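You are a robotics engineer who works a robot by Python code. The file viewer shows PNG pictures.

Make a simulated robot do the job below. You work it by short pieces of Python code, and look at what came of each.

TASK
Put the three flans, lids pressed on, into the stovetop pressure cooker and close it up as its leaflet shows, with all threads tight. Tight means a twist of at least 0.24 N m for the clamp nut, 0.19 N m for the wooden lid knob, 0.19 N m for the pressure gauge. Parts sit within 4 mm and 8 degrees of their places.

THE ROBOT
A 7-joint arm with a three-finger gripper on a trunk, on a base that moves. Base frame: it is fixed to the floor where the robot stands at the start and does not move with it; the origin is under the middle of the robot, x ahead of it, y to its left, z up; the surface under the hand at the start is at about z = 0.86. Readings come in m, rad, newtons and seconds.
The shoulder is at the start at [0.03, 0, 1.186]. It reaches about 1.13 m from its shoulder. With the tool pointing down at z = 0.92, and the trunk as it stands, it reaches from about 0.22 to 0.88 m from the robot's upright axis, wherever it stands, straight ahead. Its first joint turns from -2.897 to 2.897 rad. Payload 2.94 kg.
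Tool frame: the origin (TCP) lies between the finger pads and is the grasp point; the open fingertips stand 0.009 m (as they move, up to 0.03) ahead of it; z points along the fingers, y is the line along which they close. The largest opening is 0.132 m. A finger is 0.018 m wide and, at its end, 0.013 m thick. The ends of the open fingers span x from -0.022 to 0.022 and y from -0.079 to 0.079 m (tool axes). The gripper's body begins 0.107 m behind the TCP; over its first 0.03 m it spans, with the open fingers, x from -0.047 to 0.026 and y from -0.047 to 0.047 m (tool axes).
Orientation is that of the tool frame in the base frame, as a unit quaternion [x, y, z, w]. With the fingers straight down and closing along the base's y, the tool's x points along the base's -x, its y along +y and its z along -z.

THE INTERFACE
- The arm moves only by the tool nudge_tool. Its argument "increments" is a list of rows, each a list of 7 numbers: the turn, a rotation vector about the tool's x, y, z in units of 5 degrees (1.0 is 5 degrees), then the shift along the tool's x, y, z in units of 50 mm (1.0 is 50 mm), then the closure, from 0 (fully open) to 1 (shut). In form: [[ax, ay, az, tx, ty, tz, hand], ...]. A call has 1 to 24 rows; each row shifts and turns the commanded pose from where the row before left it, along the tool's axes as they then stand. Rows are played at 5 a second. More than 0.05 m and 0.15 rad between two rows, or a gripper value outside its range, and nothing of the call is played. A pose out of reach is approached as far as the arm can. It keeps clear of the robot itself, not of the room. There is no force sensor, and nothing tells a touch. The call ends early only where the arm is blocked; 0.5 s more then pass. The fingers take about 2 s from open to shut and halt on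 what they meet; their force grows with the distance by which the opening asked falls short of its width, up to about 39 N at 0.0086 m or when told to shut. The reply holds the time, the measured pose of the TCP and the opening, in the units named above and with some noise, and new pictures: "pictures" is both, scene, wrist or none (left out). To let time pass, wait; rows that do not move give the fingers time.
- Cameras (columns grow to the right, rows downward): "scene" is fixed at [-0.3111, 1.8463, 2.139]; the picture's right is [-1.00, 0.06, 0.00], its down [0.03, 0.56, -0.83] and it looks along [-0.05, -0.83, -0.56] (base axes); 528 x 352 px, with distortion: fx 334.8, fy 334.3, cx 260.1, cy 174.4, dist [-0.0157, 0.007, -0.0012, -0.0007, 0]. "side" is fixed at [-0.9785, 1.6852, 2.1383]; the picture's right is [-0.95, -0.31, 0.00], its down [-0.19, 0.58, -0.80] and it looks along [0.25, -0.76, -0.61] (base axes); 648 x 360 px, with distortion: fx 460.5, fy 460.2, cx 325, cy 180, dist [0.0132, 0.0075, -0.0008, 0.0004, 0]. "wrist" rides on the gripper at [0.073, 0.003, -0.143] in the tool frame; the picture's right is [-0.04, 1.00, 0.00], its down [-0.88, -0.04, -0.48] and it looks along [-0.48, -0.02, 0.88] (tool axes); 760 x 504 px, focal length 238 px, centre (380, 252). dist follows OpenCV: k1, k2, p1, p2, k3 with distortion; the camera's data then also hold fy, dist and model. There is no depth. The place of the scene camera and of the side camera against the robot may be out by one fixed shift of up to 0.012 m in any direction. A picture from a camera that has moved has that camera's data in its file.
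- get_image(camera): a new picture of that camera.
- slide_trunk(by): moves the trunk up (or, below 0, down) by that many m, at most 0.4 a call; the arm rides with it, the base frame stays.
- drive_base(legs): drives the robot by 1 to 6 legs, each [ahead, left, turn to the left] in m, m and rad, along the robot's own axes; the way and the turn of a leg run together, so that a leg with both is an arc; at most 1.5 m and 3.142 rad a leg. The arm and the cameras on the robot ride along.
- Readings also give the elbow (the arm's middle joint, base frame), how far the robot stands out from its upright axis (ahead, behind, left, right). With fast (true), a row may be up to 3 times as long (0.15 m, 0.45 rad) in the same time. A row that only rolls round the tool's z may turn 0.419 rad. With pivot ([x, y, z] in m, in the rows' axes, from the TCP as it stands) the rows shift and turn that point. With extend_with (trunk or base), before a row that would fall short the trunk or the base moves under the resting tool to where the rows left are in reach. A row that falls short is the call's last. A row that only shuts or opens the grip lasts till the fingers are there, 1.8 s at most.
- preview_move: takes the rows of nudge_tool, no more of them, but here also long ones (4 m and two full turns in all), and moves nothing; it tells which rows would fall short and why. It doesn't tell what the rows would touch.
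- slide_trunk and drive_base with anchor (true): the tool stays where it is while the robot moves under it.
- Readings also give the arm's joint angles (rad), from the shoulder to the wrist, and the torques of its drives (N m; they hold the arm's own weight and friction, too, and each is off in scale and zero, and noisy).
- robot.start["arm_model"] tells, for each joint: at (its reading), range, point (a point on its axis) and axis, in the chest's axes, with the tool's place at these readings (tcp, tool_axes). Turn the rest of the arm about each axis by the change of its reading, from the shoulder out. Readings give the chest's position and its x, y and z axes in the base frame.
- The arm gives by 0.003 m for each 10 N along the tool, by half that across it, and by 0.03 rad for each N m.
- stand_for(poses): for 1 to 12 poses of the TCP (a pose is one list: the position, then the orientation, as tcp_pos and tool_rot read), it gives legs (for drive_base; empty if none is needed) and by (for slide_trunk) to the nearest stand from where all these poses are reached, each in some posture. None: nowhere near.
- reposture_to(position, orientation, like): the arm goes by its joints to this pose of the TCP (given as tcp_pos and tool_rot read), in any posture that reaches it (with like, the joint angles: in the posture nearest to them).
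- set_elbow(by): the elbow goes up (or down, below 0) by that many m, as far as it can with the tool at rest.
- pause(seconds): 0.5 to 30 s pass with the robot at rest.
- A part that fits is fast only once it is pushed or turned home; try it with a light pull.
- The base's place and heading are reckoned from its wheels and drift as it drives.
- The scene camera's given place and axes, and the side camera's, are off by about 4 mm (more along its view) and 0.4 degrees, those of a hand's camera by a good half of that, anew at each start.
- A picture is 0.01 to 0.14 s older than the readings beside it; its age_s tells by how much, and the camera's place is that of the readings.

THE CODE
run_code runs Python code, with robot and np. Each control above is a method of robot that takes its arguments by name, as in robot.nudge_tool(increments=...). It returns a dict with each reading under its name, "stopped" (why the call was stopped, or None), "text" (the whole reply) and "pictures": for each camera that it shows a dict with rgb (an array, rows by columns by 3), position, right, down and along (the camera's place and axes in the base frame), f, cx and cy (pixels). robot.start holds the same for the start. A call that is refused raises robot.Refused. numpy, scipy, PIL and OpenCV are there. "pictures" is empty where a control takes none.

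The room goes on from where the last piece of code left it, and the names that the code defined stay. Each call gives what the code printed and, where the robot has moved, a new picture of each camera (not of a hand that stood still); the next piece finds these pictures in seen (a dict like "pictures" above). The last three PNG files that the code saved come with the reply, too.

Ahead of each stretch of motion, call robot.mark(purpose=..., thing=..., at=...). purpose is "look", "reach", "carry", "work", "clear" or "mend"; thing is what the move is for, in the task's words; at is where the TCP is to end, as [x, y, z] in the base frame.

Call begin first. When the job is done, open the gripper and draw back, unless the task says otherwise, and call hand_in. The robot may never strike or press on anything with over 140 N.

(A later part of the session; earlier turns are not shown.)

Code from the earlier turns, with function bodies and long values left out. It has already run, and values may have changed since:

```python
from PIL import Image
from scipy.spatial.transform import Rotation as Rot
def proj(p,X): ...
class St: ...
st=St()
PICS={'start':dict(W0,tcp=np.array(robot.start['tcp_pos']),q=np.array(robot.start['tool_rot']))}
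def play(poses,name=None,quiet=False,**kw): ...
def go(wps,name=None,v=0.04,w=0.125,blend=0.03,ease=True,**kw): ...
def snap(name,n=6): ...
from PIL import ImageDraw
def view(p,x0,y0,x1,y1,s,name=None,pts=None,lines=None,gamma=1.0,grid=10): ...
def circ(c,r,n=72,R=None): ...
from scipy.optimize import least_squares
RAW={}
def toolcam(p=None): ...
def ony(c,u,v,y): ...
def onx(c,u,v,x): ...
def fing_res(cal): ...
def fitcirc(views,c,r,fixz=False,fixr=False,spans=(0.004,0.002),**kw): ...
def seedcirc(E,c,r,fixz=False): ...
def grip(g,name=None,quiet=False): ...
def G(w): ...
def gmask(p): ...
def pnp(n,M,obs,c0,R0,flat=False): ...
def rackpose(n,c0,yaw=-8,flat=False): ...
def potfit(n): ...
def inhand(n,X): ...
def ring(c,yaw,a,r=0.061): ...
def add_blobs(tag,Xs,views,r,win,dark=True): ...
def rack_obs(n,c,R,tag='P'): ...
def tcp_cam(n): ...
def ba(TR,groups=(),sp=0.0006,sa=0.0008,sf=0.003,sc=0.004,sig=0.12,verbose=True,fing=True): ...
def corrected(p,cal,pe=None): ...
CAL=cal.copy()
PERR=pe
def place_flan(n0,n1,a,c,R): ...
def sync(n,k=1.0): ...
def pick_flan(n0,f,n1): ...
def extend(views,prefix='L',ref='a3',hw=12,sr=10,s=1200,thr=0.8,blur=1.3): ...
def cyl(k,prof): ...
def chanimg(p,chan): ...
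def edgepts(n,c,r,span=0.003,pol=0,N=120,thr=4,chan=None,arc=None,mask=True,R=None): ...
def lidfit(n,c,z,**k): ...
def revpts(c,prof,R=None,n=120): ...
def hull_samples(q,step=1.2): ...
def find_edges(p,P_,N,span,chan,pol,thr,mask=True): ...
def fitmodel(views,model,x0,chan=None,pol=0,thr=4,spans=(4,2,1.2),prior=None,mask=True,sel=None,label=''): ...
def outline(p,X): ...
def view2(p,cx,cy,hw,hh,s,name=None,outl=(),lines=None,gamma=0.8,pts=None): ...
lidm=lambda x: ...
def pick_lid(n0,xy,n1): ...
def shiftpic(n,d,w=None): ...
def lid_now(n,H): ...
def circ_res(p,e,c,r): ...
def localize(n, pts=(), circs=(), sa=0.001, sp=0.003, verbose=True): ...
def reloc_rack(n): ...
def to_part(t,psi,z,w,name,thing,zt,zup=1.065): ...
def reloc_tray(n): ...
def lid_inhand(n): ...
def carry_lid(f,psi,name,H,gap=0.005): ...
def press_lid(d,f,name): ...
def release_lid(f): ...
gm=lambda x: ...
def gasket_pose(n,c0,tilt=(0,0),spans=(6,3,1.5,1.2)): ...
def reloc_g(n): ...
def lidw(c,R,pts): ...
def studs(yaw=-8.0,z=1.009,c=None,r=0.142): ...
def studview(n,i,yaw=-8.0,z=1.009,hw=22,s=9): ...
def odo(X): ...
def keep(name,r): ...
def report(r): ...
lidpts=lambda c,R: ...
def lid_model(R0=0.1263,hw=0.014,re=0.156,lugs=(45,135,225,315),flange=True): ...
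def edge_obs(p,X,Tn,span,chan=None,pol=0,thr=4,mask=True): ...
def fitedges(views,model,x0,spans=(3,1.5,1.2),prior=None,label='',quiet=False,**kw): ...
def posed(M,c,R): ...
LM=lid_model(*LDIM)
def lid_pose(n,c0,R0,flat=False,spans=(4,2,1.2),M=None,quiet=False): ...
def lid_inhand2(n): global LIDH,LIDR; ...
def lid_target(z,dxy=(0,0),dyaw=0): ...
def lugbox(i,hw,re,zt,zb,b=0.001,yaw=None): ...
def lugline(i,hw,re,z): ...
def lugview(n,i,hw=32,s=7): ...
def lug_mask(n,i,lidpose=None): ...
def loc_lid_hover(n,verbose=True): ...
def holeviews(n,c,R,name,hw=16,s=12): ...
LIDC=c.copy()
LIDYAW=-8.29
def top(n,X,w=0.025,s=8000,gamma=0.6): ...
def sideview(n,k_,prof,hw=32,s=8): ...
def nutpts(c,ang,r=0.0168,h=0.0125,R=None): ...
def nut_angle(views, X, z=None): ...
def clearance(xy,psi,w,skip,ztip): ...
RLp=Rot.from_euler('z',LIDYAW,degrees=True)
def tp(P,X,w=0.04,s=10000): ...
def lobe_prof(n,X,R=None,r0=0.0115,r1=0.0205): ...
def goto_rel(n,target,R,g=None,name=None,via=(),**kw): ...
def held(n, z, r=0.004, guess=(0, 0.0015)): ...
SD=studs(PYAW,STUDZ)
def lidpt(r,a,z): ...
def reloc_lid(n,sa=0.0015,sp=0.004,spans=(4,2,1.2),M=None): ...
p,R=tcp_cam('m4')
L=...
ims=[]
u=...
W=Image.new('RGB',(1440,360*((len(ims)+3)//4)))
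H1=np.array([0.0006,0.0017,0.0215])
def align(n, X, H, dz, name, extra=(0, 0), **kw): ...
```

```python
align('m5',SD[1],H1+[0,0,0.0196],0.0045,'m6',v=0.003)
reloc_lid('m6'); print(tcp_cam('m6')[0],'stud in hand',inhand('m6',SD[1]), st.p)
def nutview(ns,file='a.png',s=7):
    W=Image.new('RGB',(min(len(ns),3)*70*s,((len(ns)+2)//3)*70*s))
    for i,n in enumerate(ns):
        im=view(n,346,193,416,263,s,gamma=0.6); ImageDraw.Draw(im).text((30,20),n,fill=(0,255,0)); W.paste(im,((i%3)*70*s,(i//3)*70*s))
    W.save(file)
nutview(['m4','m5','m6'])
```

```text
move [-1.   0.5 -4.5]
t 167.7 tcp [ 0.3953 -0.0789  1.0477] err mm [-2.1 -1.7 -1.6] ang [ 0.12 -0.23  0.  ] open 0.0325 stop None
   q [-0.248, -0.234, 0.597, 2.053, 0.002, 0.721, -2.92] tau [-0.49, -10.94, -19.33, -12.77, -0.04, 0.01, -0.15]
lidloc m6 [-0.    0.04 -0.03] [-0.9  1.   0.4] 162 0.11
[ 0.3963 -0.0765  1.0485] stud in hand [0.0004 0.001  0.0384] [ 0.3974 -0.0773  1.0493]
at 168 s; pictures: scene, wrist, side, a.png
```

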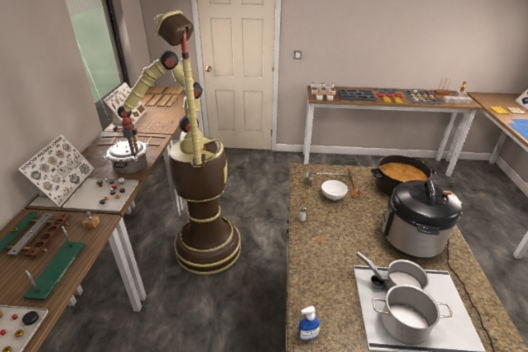

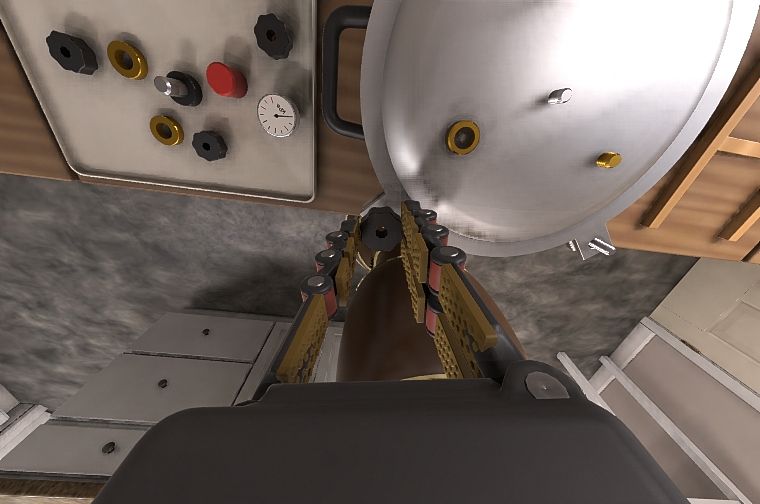

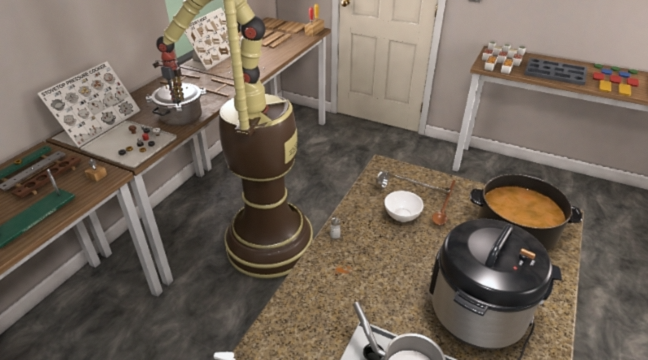

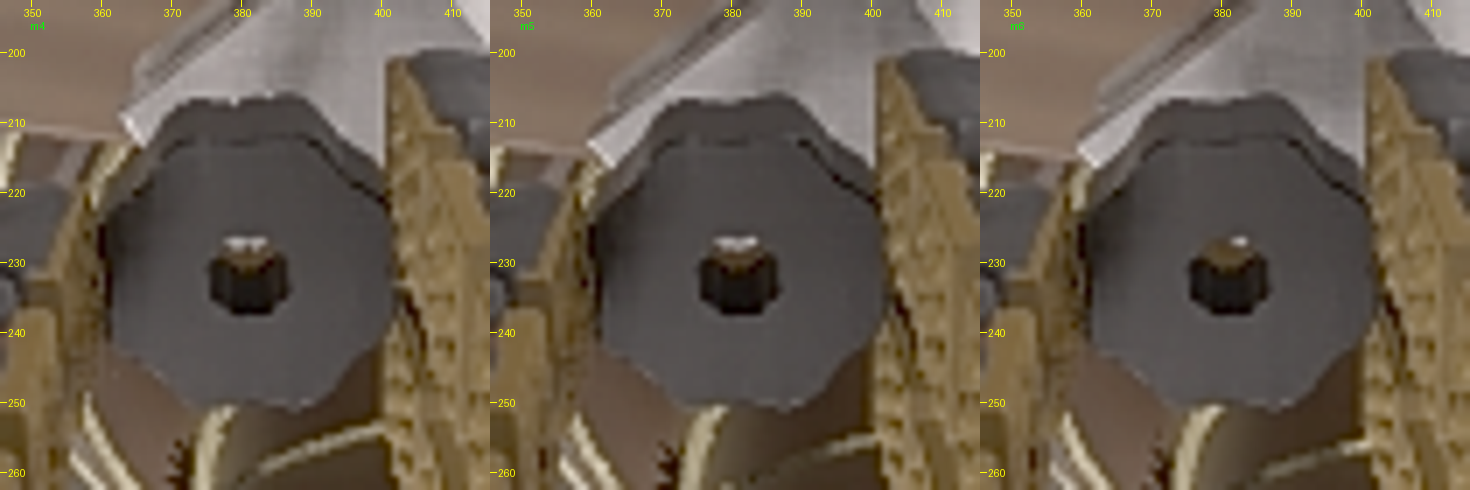

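```python
align('m6',SD[1],H1+[0,0,0.0196],0.004,'m7',v=0.003,extra=(0,-0.0002))
reloc_lid('m7'); print(tcp_cam('m7')[0],'stud in hand',inhand('m7',SD[1]), st.p)
nutview(['m5','m6','m7'])
```

```text
move [-0.2  0.4 -4. ]
t 168.5 tcp [ 0.3948 -0.0769  1.0449] err mm [-2.4 -0.1 -0.4] ang [ 0.   -0.23  0.  ] open 0.0325 stop None
   q [-0.251, -0.229, 0.602, 2.053, 0.0, 0.712, -2.915] tau [-0.29, -11.66, -19.72, -12.98, 0.26, -0.26, -0.1]
lidloc m7 [0.02 0.05 0.02] [-0.7  0.7 -1.1] 150 0.2
[ 0.3959 -0.0756  1.0442] stud in hand [0.0008 0.0018 0.0341] [ 0.3972 -0.0768  1.0453]
at 169 s; pictures: scene, wrist, side, a.png
```

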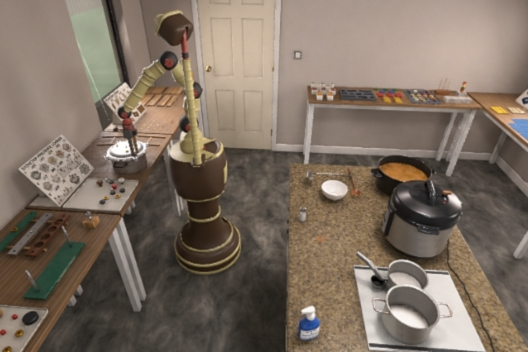

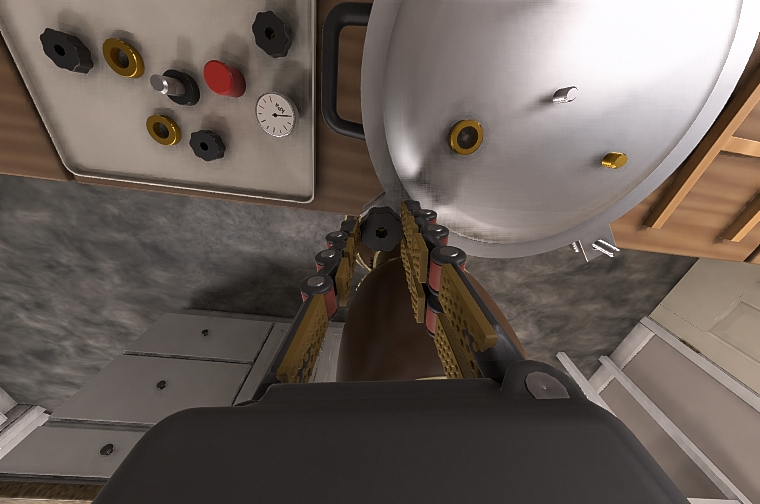

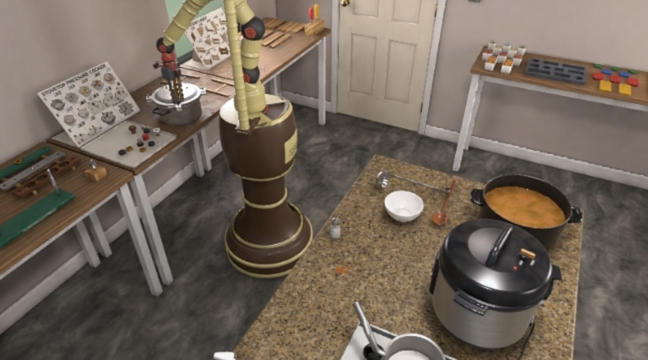

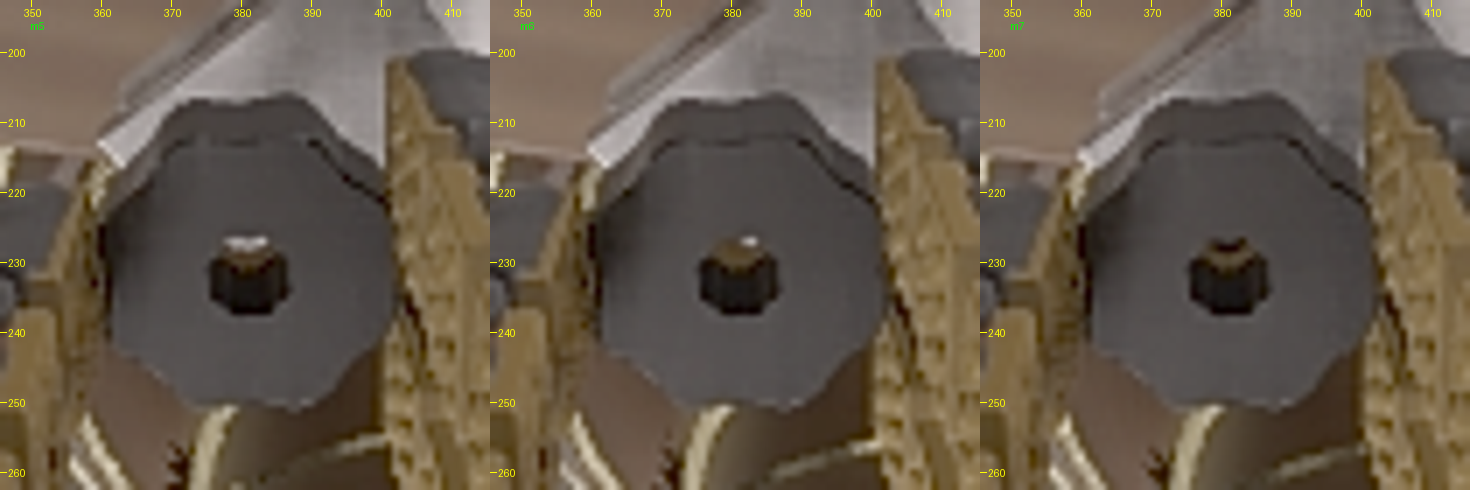

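```python
go([(st.p+[0.0002,0,-0.005],)],'m8',v=0.003)
reloc_lid('m8'); print(tcp_cam('m8')[0],'stud in hand',inhand('m8',SD[1]), st.p)
nutview(['m6','m7','m8'])
```

```text
t 169.3 tcp [ 0.3957 -0.0763  1.0393] err mm [-1.7  0.5 -1. ] ang [-0.11 -0.23  0.  ] open 0.0325 stop None
   q [-0.253, -0.223, 0.607, 2.053, -0.002, 0.698, -2.911] tau [-0.25, -10.71, -19.25, -13.22, 0.39, -0.01, -0.17]
lidloc m8 [0.02 0.02 0.02] [-0.7  0.9 -0.8] 149 0.18
[ 0.396  -0.0753  1.0391] stud in hand [0.0008 0.002  0.029 ] [ 0.3974 -0.0768  1.0403]
at 169 s; pictures: scene, wrist, side, a.png
```

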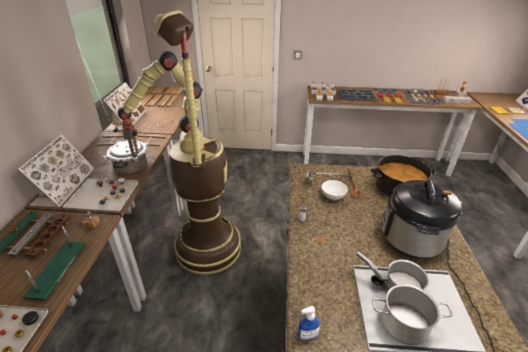

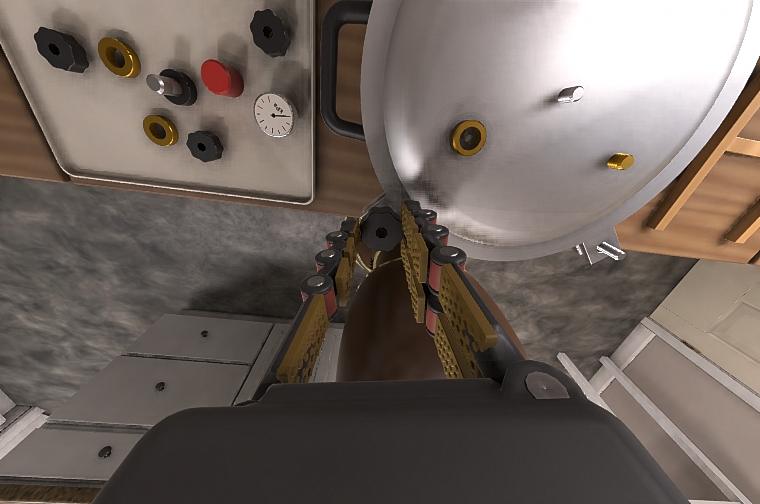

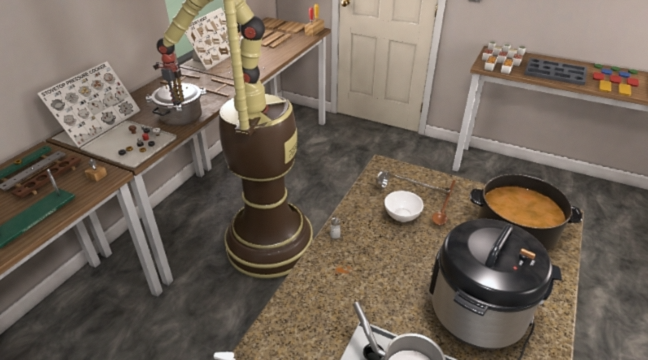

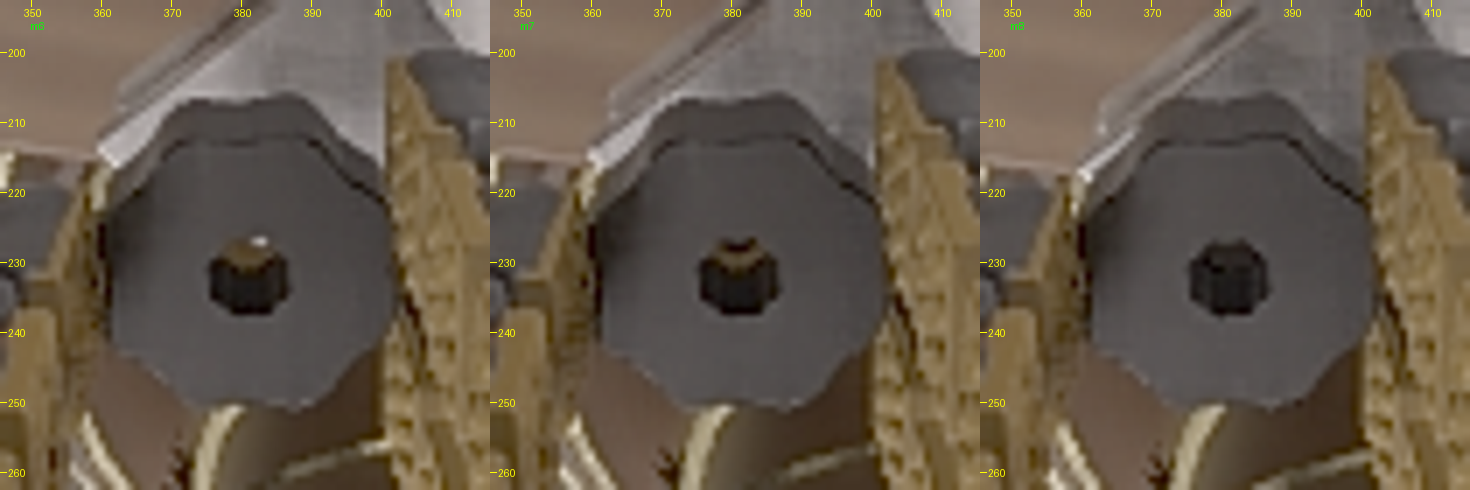

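```python
go([(st.p+[0.0,0,-0.0055],)],'m9',v=0.003)
reloc_lid('m9'); print(tcp_cam('m9')[0],'stud in hand',inhand('m9',SD[1]), st.p)
nutview(['m7','m8','m9'])
```

```text
t 170.1 tcp [ 0.396  -0.0777  1.0379] err mm [-1.4 -0.9  3.1] ang [-0.11 -0.23  0.  ] open 0.0325 stop None
   q [-0.253, -0.22, 0.611, 2.051, -0.003, 0.695, -2.911] tau [-1.53, -7.76, -14.46, -10.03, 0.32, -0.41, -0.1]
lidloc m9 [0.02 0.02 0.03] [-0.7  0.2  0.7] 149 0.11
[ 0.3962 -0.0757  1.0377] stud in hand [0.0005 0.0017 0.0276] [ 0.3974 -0.0768  1.0348]
at 170 s; pictures: scene, wrist, side, a.png
```

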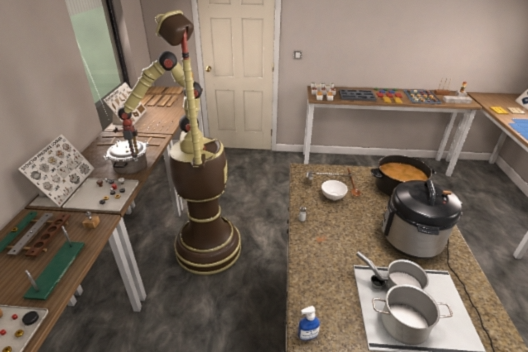

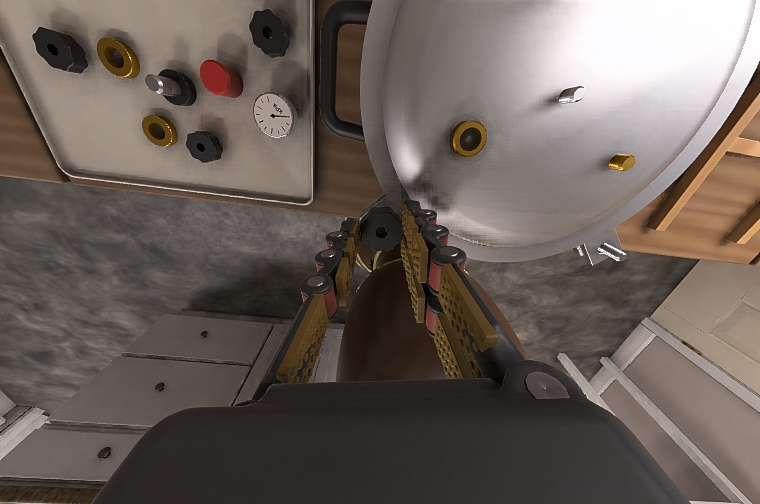

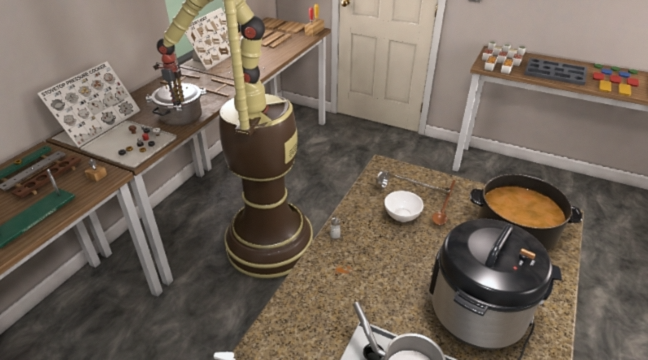

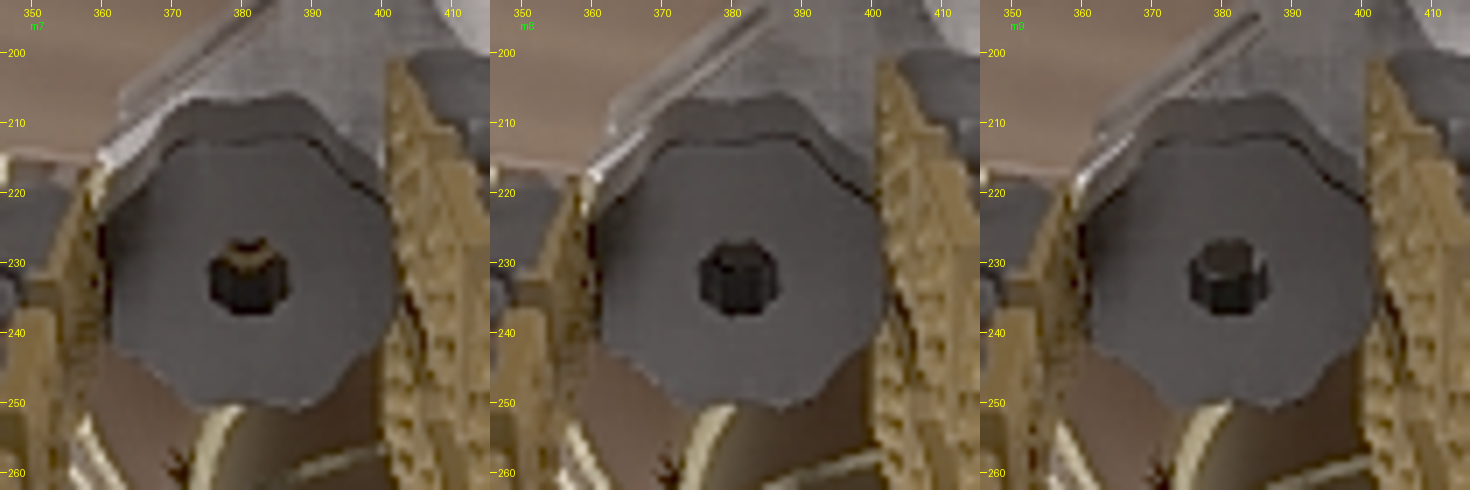

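```python
def psi_of(R): 
    y=R.apply([0,1,0]); return np.degrees(np.arctan2(-y[0],y[1]))
def turn_poses(deg,H,dz=0.0,step=0.14,g=None,d=(0,0)):
    # clockwise (seen from above) by deg about the in-hand point H; dz = total descent
    n=max(1,int(np.ceil(abs(np.radians(deg))/step))); c=st.p+st.R.apply(H); out=[]
    for i in range(1,n+1):
        f=i/n; R=Rot.from_euler('z',-deg*f,degrees=True)*st.R
        out.append((c-R.apply(H)+np.array([d[0]*f,d[1]*f,-dz*f]),R,st.g if g is None else g))
    return out
robot.mark(purpose='work',thing='clamp nut',at=[float(SD[1][0]),float(SD[1][1]),1.033])
HH=np.array([0.0006,0.0017,0])
r=play(turn_poses(90,HH,0.0),'m10')
reloc_lid('m10'); print(tcp_cam('m10')[0],'stud in hand',inhand('m10',SD[1]), st.p, psi_of(tcp_cam('m10')[1]),psi_of(st.R))
nutview(['m8','m9','m10'])
```

```text
t 172.9 tcp [ 0.3973 -0.0771  1.0377] err mm [-2.4  0.8  2.9] ang [-0.08  0.08  0.51] open 0.0325 stop None
   q [-0.251, -0.211, 0.607, 2.044, -0.002, 0.7, -1.353] tau [-0.48, -9.24, -16.63, -11.67, 0.29, -0.99, -0.23]
lidloc m10 [-0.02 -0.01  0.02] [-0.7  0.9  1. ] 141 0.18
[ 0.3988 -0.0765  1.0372] stud in hand [0.0007 0.002  0.0271] [ 0.3997 -0.0779  1.0348] 91.98023489640009 91.50000000000001
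at 173 s; pictures: scene, wrist, side, a.png
```

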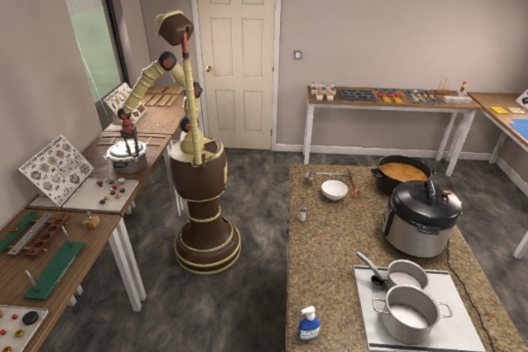

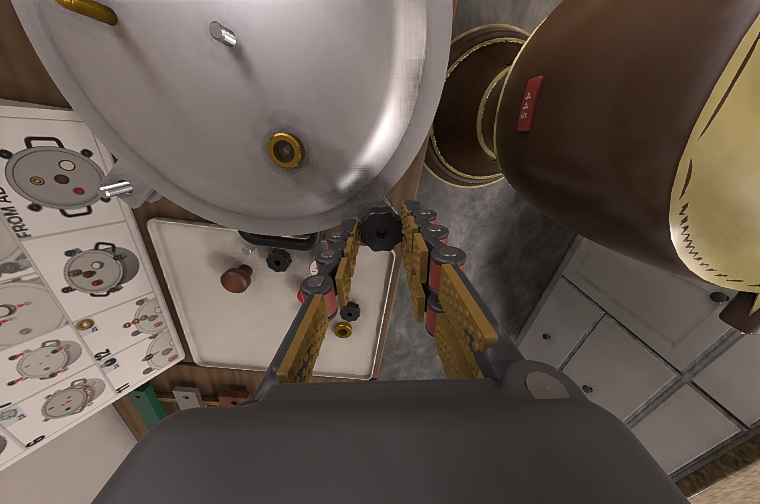

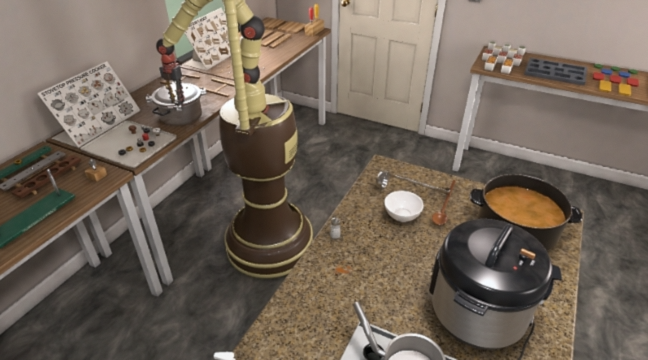

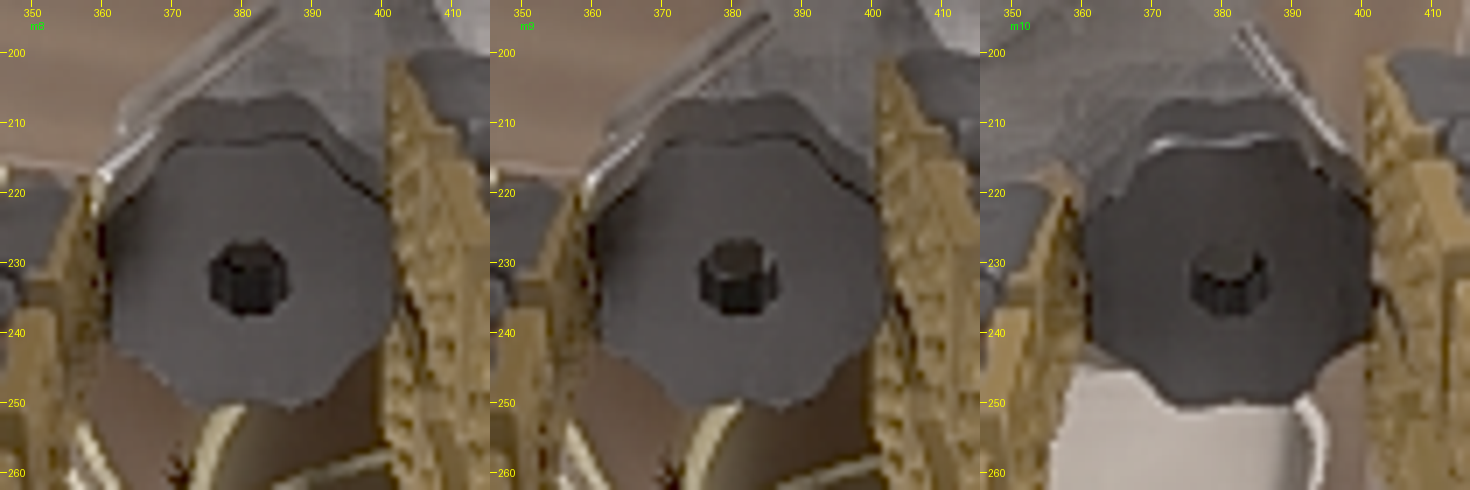

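```python
def tq(n=12):
    L=[robot.get_image(camera='wrist') for i in range(n)]
    return L
L=tq(6); print([k for k in L[0].keys()]); 
print([ (l.get('time'), l.get('joint_torques',l.get('torques'))) for l in L])
```

```text
['stopped', 'text', 'taken', 'pictures']
[(None, None), (None, None), (None, None), (None, None), (None, None), (None, None)]
at 173 s; pictures: none, as the robot has not moved
```

```python
def state(n,X):
    reloc_lid(n); p,R=tcp_cam(n); r=st.last
    print('  tcp',p.round(4),'axis in hand',inhand(n,X).round(4),'cmd z',st.p[2].round(4),'lag',round((psi_of(R)-psi_of(st.R)+180)%360-180,2),'tau7',r['joint torques'][6])
r=play(turn_poses(120,HH,0.0005),'m11')
state('m11',SD[1])
nutview(['m9','m10','m11'])
```

```text
t 176.2 tcp [ 0.397  -0.0792  1.0377] err mm [-0.7  1.2  3.4] ang [0.14 0.08 0.52] open 0.0325 stop None
   q [-0.243, -0.211, 0.606, 2.047, 0.003, 0.698, 0.73] tau [1.04, -8.9, -16.93, -11.78, -0.05, -0.88, -0.25]
lidloc m11 [0.01 0.04 0.06] [ 0.9  1.3 -0.7] 124 0.26
  tcp [ 0.3967 -0.0786  1.0371] axis in hand [0.0004 0.0011 0.027 ] cmd z 1.0343 lag 0.55 tau7 -0.25
at 176 s; pictures: scene, wrist, side, a.png
```

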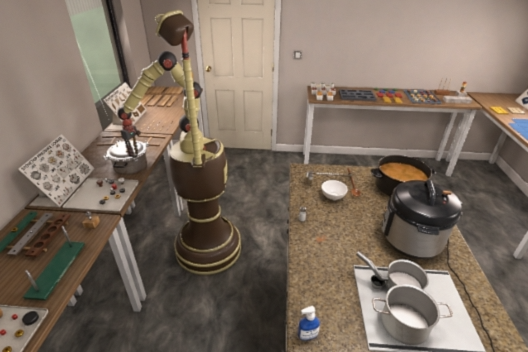

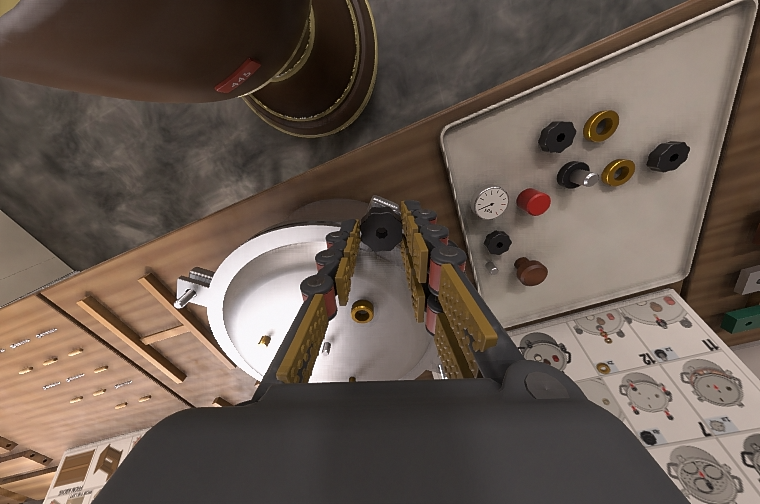

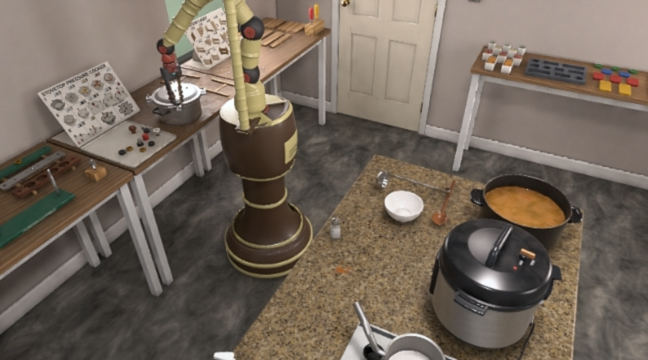

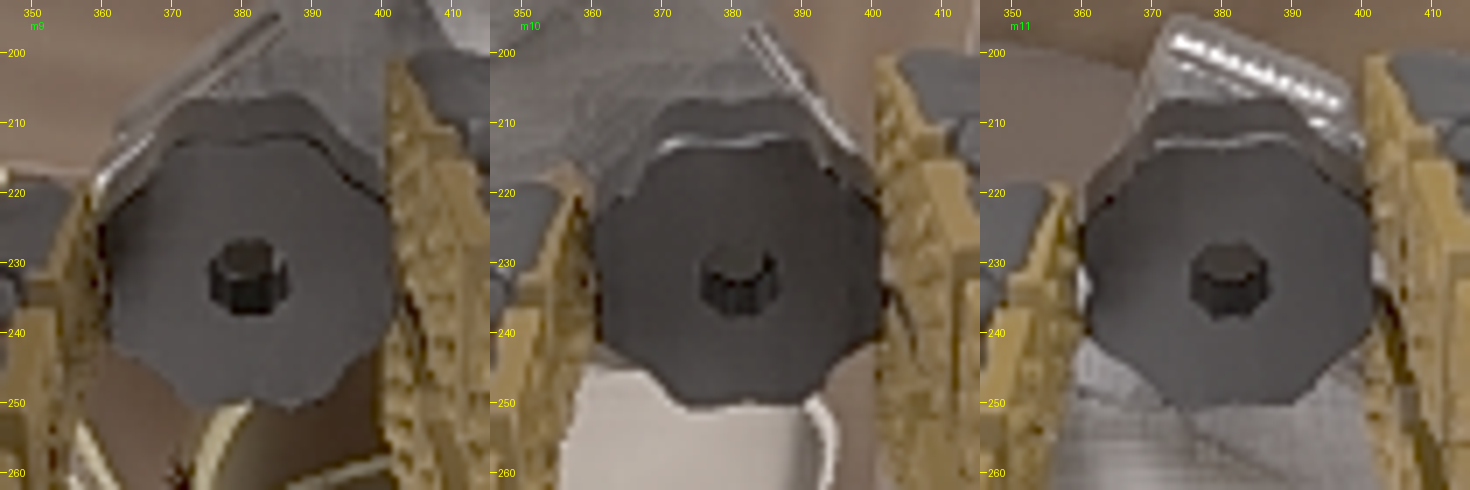

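```python
for rows,kw in (([[0,0,4.5,0,0,0,1]]*4,dict(pivot=[0.0003,0.001,0])),([[0,0,4.5,0,0,0.002,1]]*4,dict(pivot=[0.0003,0.001,0])),([[0,0,4.5,0,0,0,1]]*4,dict())):
    try:
        r=robot.preview_move(increments=rows,**kw); print(r['text'])
    except Exception as e: print('ERR',e)
print(robot.start['arm_model'])
```

```text
every row is in reach
every row is in reach
every row is in reach
{'at': [0.82292, 0.06528, 0.22515, 1.60326, 0.00087, 1.24617, -0.82327], 'range': [[-2.86234, 2.86234], [-1.46608, 2.05949], [-0.45379, 1.65806], [0.03491, 2.56563], [-2.86234, 2.86234], [-2.00713, 2.00713], [-3.00197, 3.00197]], 'point': [[0.0272, 0.0015, -0.1769], [0.0267, 0.0018, 0.0011], [0.036, -0.0086, 0.2243], [0.1061, -0.0844, 0.4269], [0.2002, -0.1859, 0.4249], [0.3815, -0.3812, 0.3366], [0.3818, -0.3814, 0.2666]], 'axis': [[0.0028, -0.0015, -1.0], [0.7332, 0.6801, 0.001], [0.7332, 0.6801, 0.001], [0.7332, 0.6801, 0.001], [0.6458, -0.6957, -0.3145], [0.7334, 0.6798, 0.0019], [0.0046, -0.0021, -1.0]], 'slides': [False, False, False, False, False, False, False], 'tcp': [0.3827, -0.3818, 0.0686], 'tool_axes': [[-1.0, 0.0, -0.0046], [0.0, 1.0, -0.0021], [0.0046, -0.0021, -1.0]]}
at 176 s; pictures: scene, wrist, side
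```

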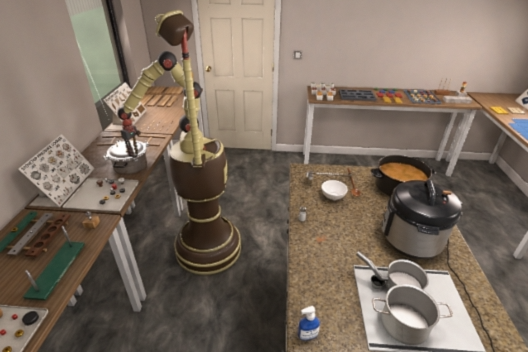

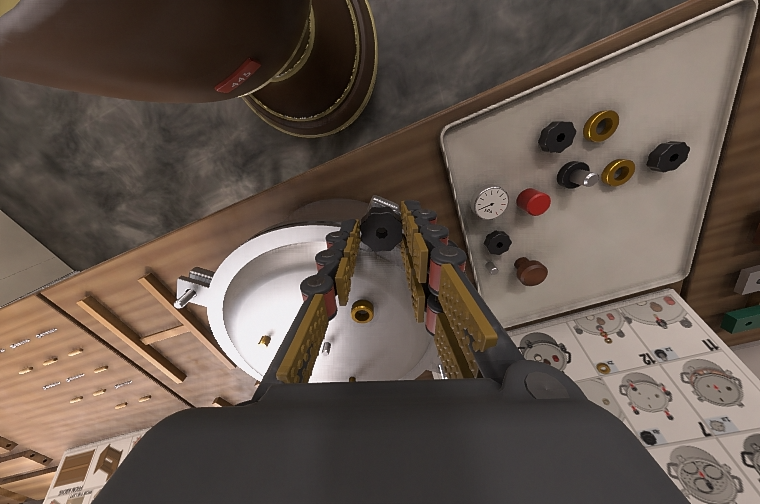

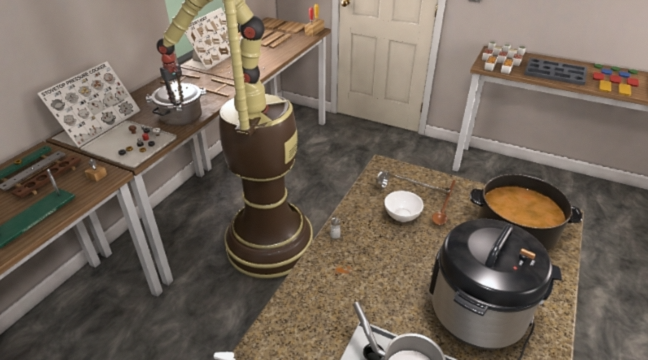

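```python
def roll(deg,H,step=0.38,name=None,quiet=False,g=None):
    n=max(1,int(np.ceil(abs(np.radians(deg))/step))); g=st.g if g is None else g
    rows=[[0,0,deg/n/5,0,0,0,g]]*n
    r=robot.nudge_tool(increments=rows,pivot=[float(H[0]),float(H[1]),0.0])
    c=st.p+st.R.apply([H[0],H[1],0]); st.R=st.R*Rot.from_euler('z',deg,degrees=True); st.p=c-st.R.apply([H[0],H[1],0]); st.g=g; st.last=r
    if r['stopped']: print('STOPPED',r['text'])
    if not quiet: report(r)
    if name: snap(name)
    return r
HH=np.array([0.0003,0.001,0])
try:
    roll(105,HH,0.3,'m12')
except robot.Refused as e:
    print('refused',e); play(turn_poses(105,HH,0.0003),'m12')
state('m12',SD[1])
nutview(['m10','m11','m12'])
```

```text
t 178.0 tcp [ 0.3953 -0.0792  1.0372] err mm [-1.7 -0.4  2.9] ang [0.11 0.05 0.28] open 0.0325 stop None
   q [-0.246, -0.211, 0.604, 2.053, 0.007, 0.695, 2.567] tau [0.5, -8.82, -16.36, -11.26, -0.21, -0.9, -0.13]
lidloc m12 [0.01 0.01 0.02] [-1.7  0.8  0.1] 229 0.14
  tcp [ 0.3956 -0.0764  1.0365] axis in hand [0.0001 0.0017 0.0264] cmd z 1.0343 lag 0.31 tau7 -0.13
at 178 s; pictures: scene, wrist, side, a.png
```

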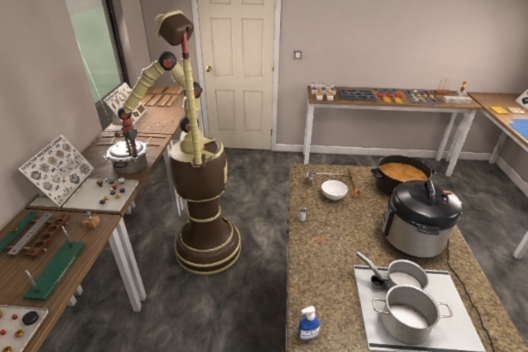

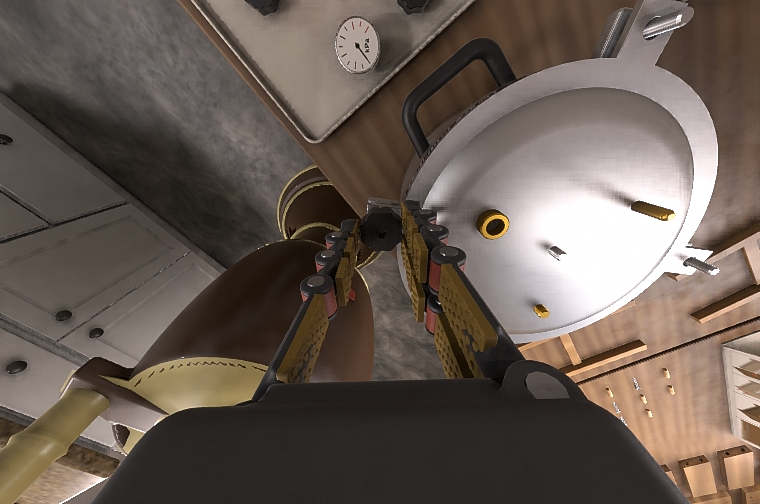

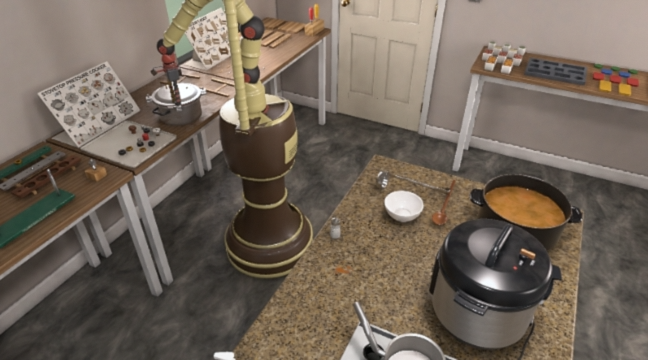

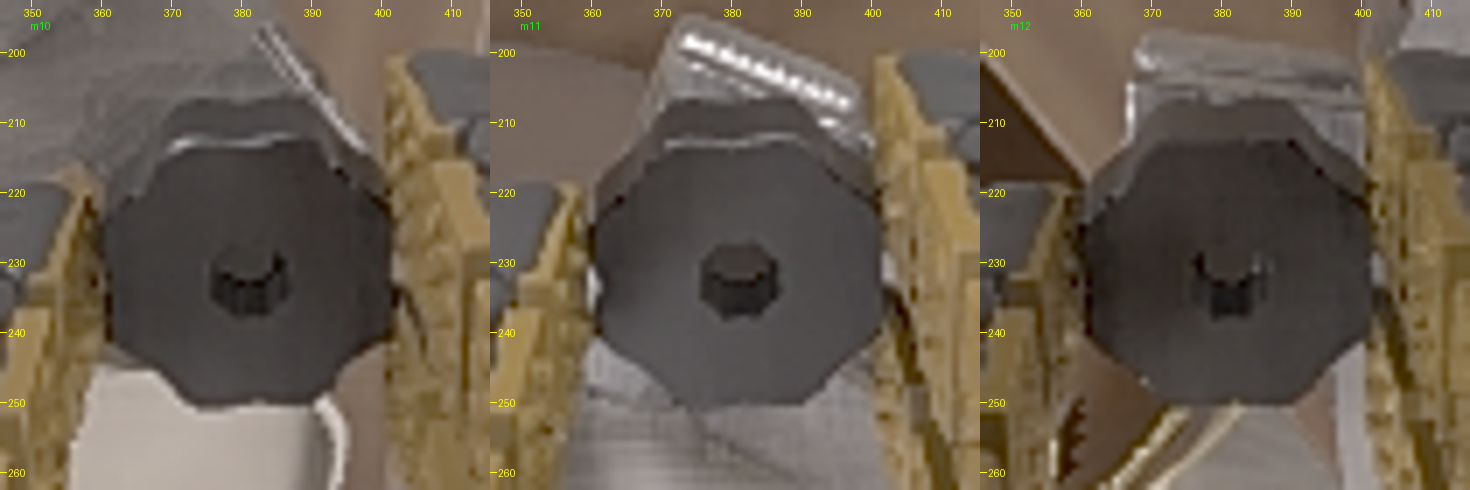

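```python
grip(G(0.043))
roll(-315,HH,0.4,'m13')
state('m13',SD[1])
nutview(['m12','m13'])
```

```text
t 178.9 tcp [ 0.3949 -0.0797  1.0332] err mm [-2.1 -0.9 -1.1] ang [0.11 0.05 0.28] open 0.043 stop None
   q [-0.244, -0.209, 0.607, 2.056, 0.005, 0.686, 2.569] tau [-0.51, -10.58, -19.7, -13.84, 0.18, -0.32, -0.14]
t 182.2 tcp [ 0.3957 -0.079   1.0334] err mm [-1.9 -0.8 -0.9] ang [ 0.12 -0.11  0.23] open 0.0432 stop None
   q [-0.246, -0.206, 0.602, 2.059, 0.003, 0.682, -2.927] tau [-0.19, -11.35, -19.51, -13.04, 0.21, -0.37, -0.1]
lidloc m13 [0.01 0.03 0.04] [-1.3 -0.3  0.3] 144 0.11
  tcp [ 0.3966 -0.0772  1.0333] axis in hand [0.0003 0.0003 0.0232] cmd z 1.0343 lag 0.26 tau7 -0.1
at 182 s; pictures: scene, wrist, side, a.png
```

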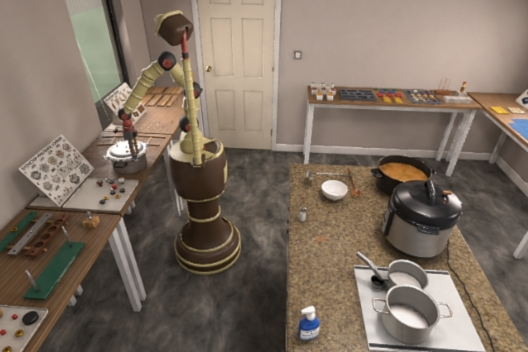

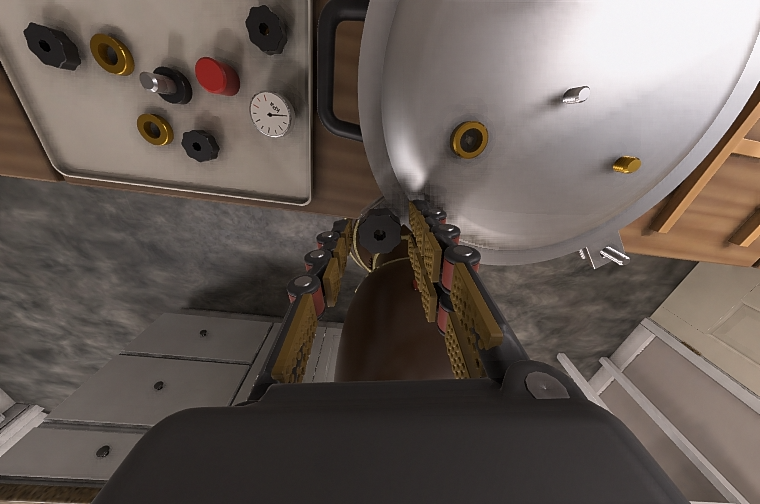

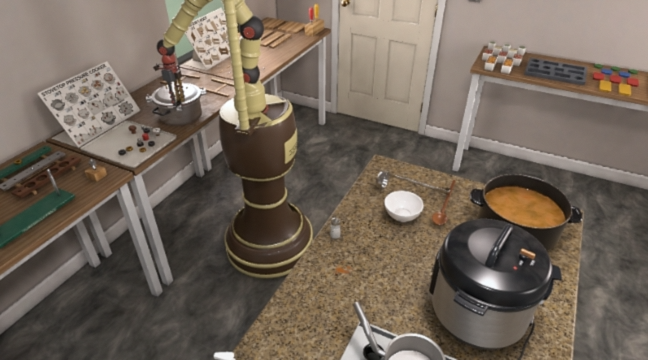

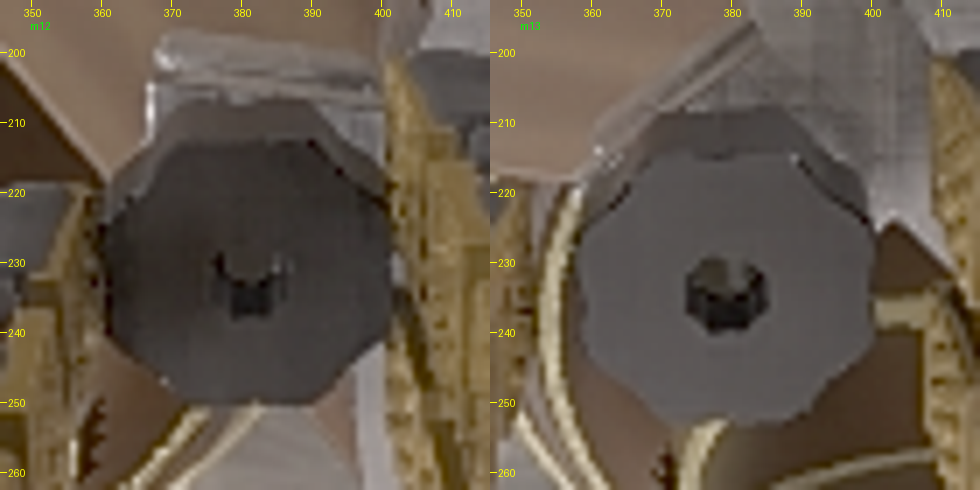

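```python
GL=G(0.029)
p=st.p+st.R.apply([0,-0.0007,0])
play([(p,st.R,GL),(p,st.R,GL),(p,st.R,GL)])
roll(160,HH,0.36,'m14'); state('m14',SD[1])
if st.last['joint torques'][6]<0.02 and st.last['joint torques'][6]>-0.33:
    roll(155,HH,0.36,'m15'); state('m15',SD[1])
    nutview(['m13','m14','m15'])
else: nutview(['m13','m14'])
```

```text
t 183.4 tcp [ 0.395  -0.0773  1.0335] err mm [-2.6  0.2 -0.8] ang [ 0.12 -0.11  0.12] open 0.0325 stop None
   q [-0.248, -0.206, 0.6, 2.058, 0.003, 0.686, -2.923] tau [0.59, -11.37, -19.9, -12.97, -0.1, -0.09, -0.22]
t 185.5 tcp [ 0.397  -0.0788  1.0336] err mm [-1.6  0.6 -0.7] ang [ 0.04 -0.23  0.19] open 0.0325 stop None
   q [-0.246, -0.204, 0.599, 2.061, 0.0, 0.681, -0.127] tau [0.76, -10.95, -19.99, -12.78, -0.14, 0.27, -0.12]
lidloc m14 [-0.02  0.05  0.1 ] [-0.2  0.3 -0.1] 267 0.2
  tcp [ 0.3973 -0.0792  1.0334] axis in hand [-0.0002  0.0018  0.0233] cmd z 1.0343 lag 0.15 tau7 -0.12
t 187.5 tcp [ 0.3962 -0.0786  1.0323] err mm [-0.8 -0.4 -2. ] ang [ 0.    0.   -0.19] open 0.0325 stop None
   q [-0.25, -0.208, 0.599, 2.065, 0.002, 0.677, 2.585] tau [-0.68, -11.62, -19.18, -11.32, 0.22, 0.77, -0.22]
lidloc m15 [0.02 0.01 0.02] [-1.4 -0.3 -0.2] 225 0.11
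  tcp [ 0.3956 -0.0761  1.0324] axis in hand [-0.0001  0.0018  0.0223] cmd z 1.0343 lag -0.26 tau7 -0.22
at 187 s; pictures: scene, wrist, side, a.png
```

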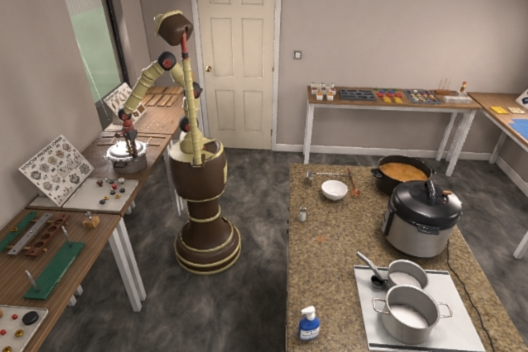

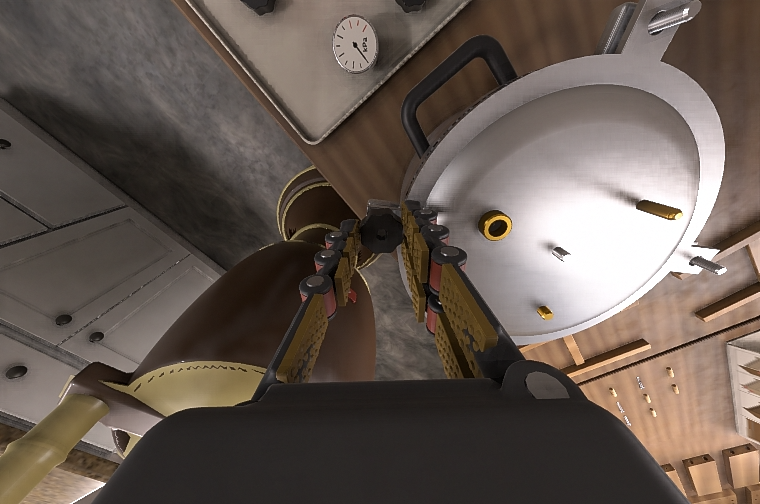

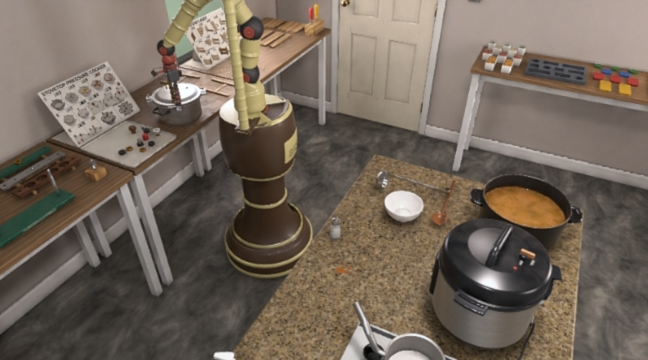

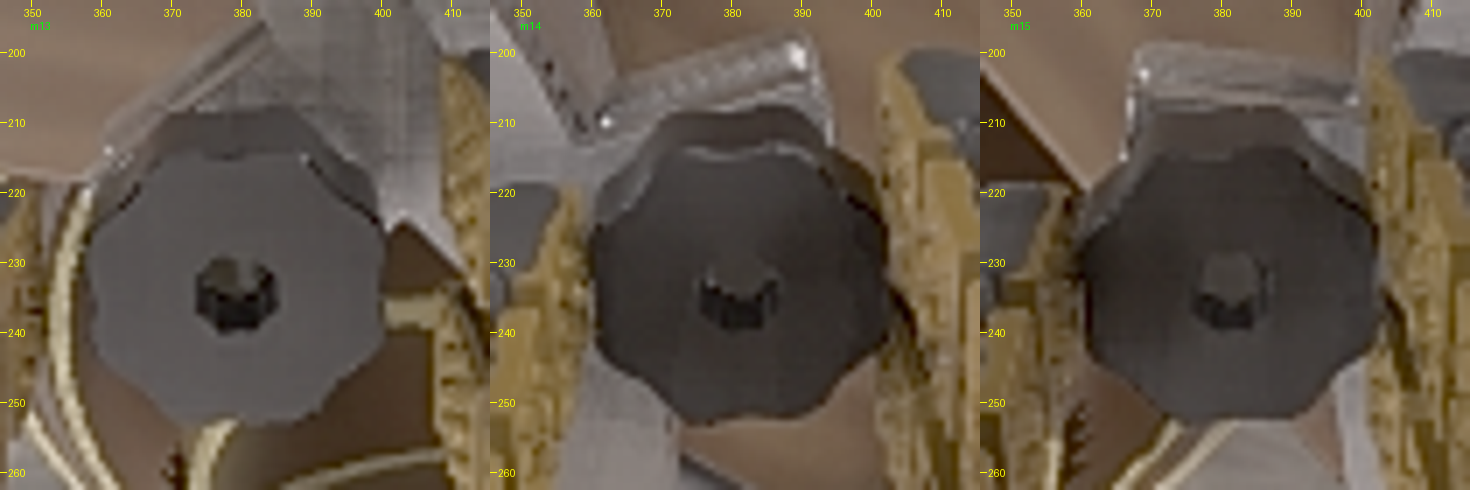

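```python
def rewind(deg,H,w=0.043,g=None,name=None,shift=None,step=0.4):
    grip(G(w),quiet=True); roll(-deg,H,step,quiet=True)
    g=GL if g is None else g
    if shift is not None:
        p=st.p+np.array(shift); play([(p,st.R,g),(p,st.R,g)],name,quiet=True)
    else: grip(g,name,quiet=True)
def loose(lim=0.17):
    return abs(st.last['joint torques'][6]+0.15)<lim
rewind(315,HH,shift=[0,0,-0.0008])
roll(160,HH,0.36,'m16'); state('m16',SD[1])
if loose():
    roll(155,HH,0.36,'m17'); state('m17',SD[1])
    nutview(['m15','m16','m17'])
else: nutview(['m15','m16'])
```

```text
t 195.0 tcp [ 0.3976 -0.0799  1.032 ] err mm [-1.  -0.5 -1.5] ang [-0.09 -0.13 -0.04] open 0.032 stop None
   q [-0.244, -0.199, 0.593, 2.065, 0.0, 0.675, -0.127] tau [1.45, -12.04, -19.95, -12.75, -0.3, -0.14, -0.25]
lidloc m16 [-0.02  0.06  0.09] [-0.4  0.5 -0.2] 273 0.12
  tcp [ 0.397  -0.0794  1.032 ] axis in hand [-0.0005  0.0019  0.0219] cmd z 1.0335 lag 0.08 tau7 -0.25
t 197.0 tcp [ 0.3959 -0.0777  1.0318] err mm [-1.1  0.4 -1.7] ang [ 0.14 -0.32 -0.08] open 0.032 stop None
   q [-0.248, -0.204, 0.595, 2.07, 0.005, 0.67, 2.578] tau [0.95, -12.28, -21.11, -12.44, -0.12, 1.02, -0.09]
lidloc m17 [ 0.04 -0.04 -0.08] [-1.3 -0.3 -0.5] 223 0.11
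  tcp [ 0.3957 -0.0761  1.0319] axis in hand [-0.0003  0.0017  0.0218] cmd z 1.0335 lag -0.16 tau7 -0.09
at 197 s; pictures: scene, wrist, side, a.png
```

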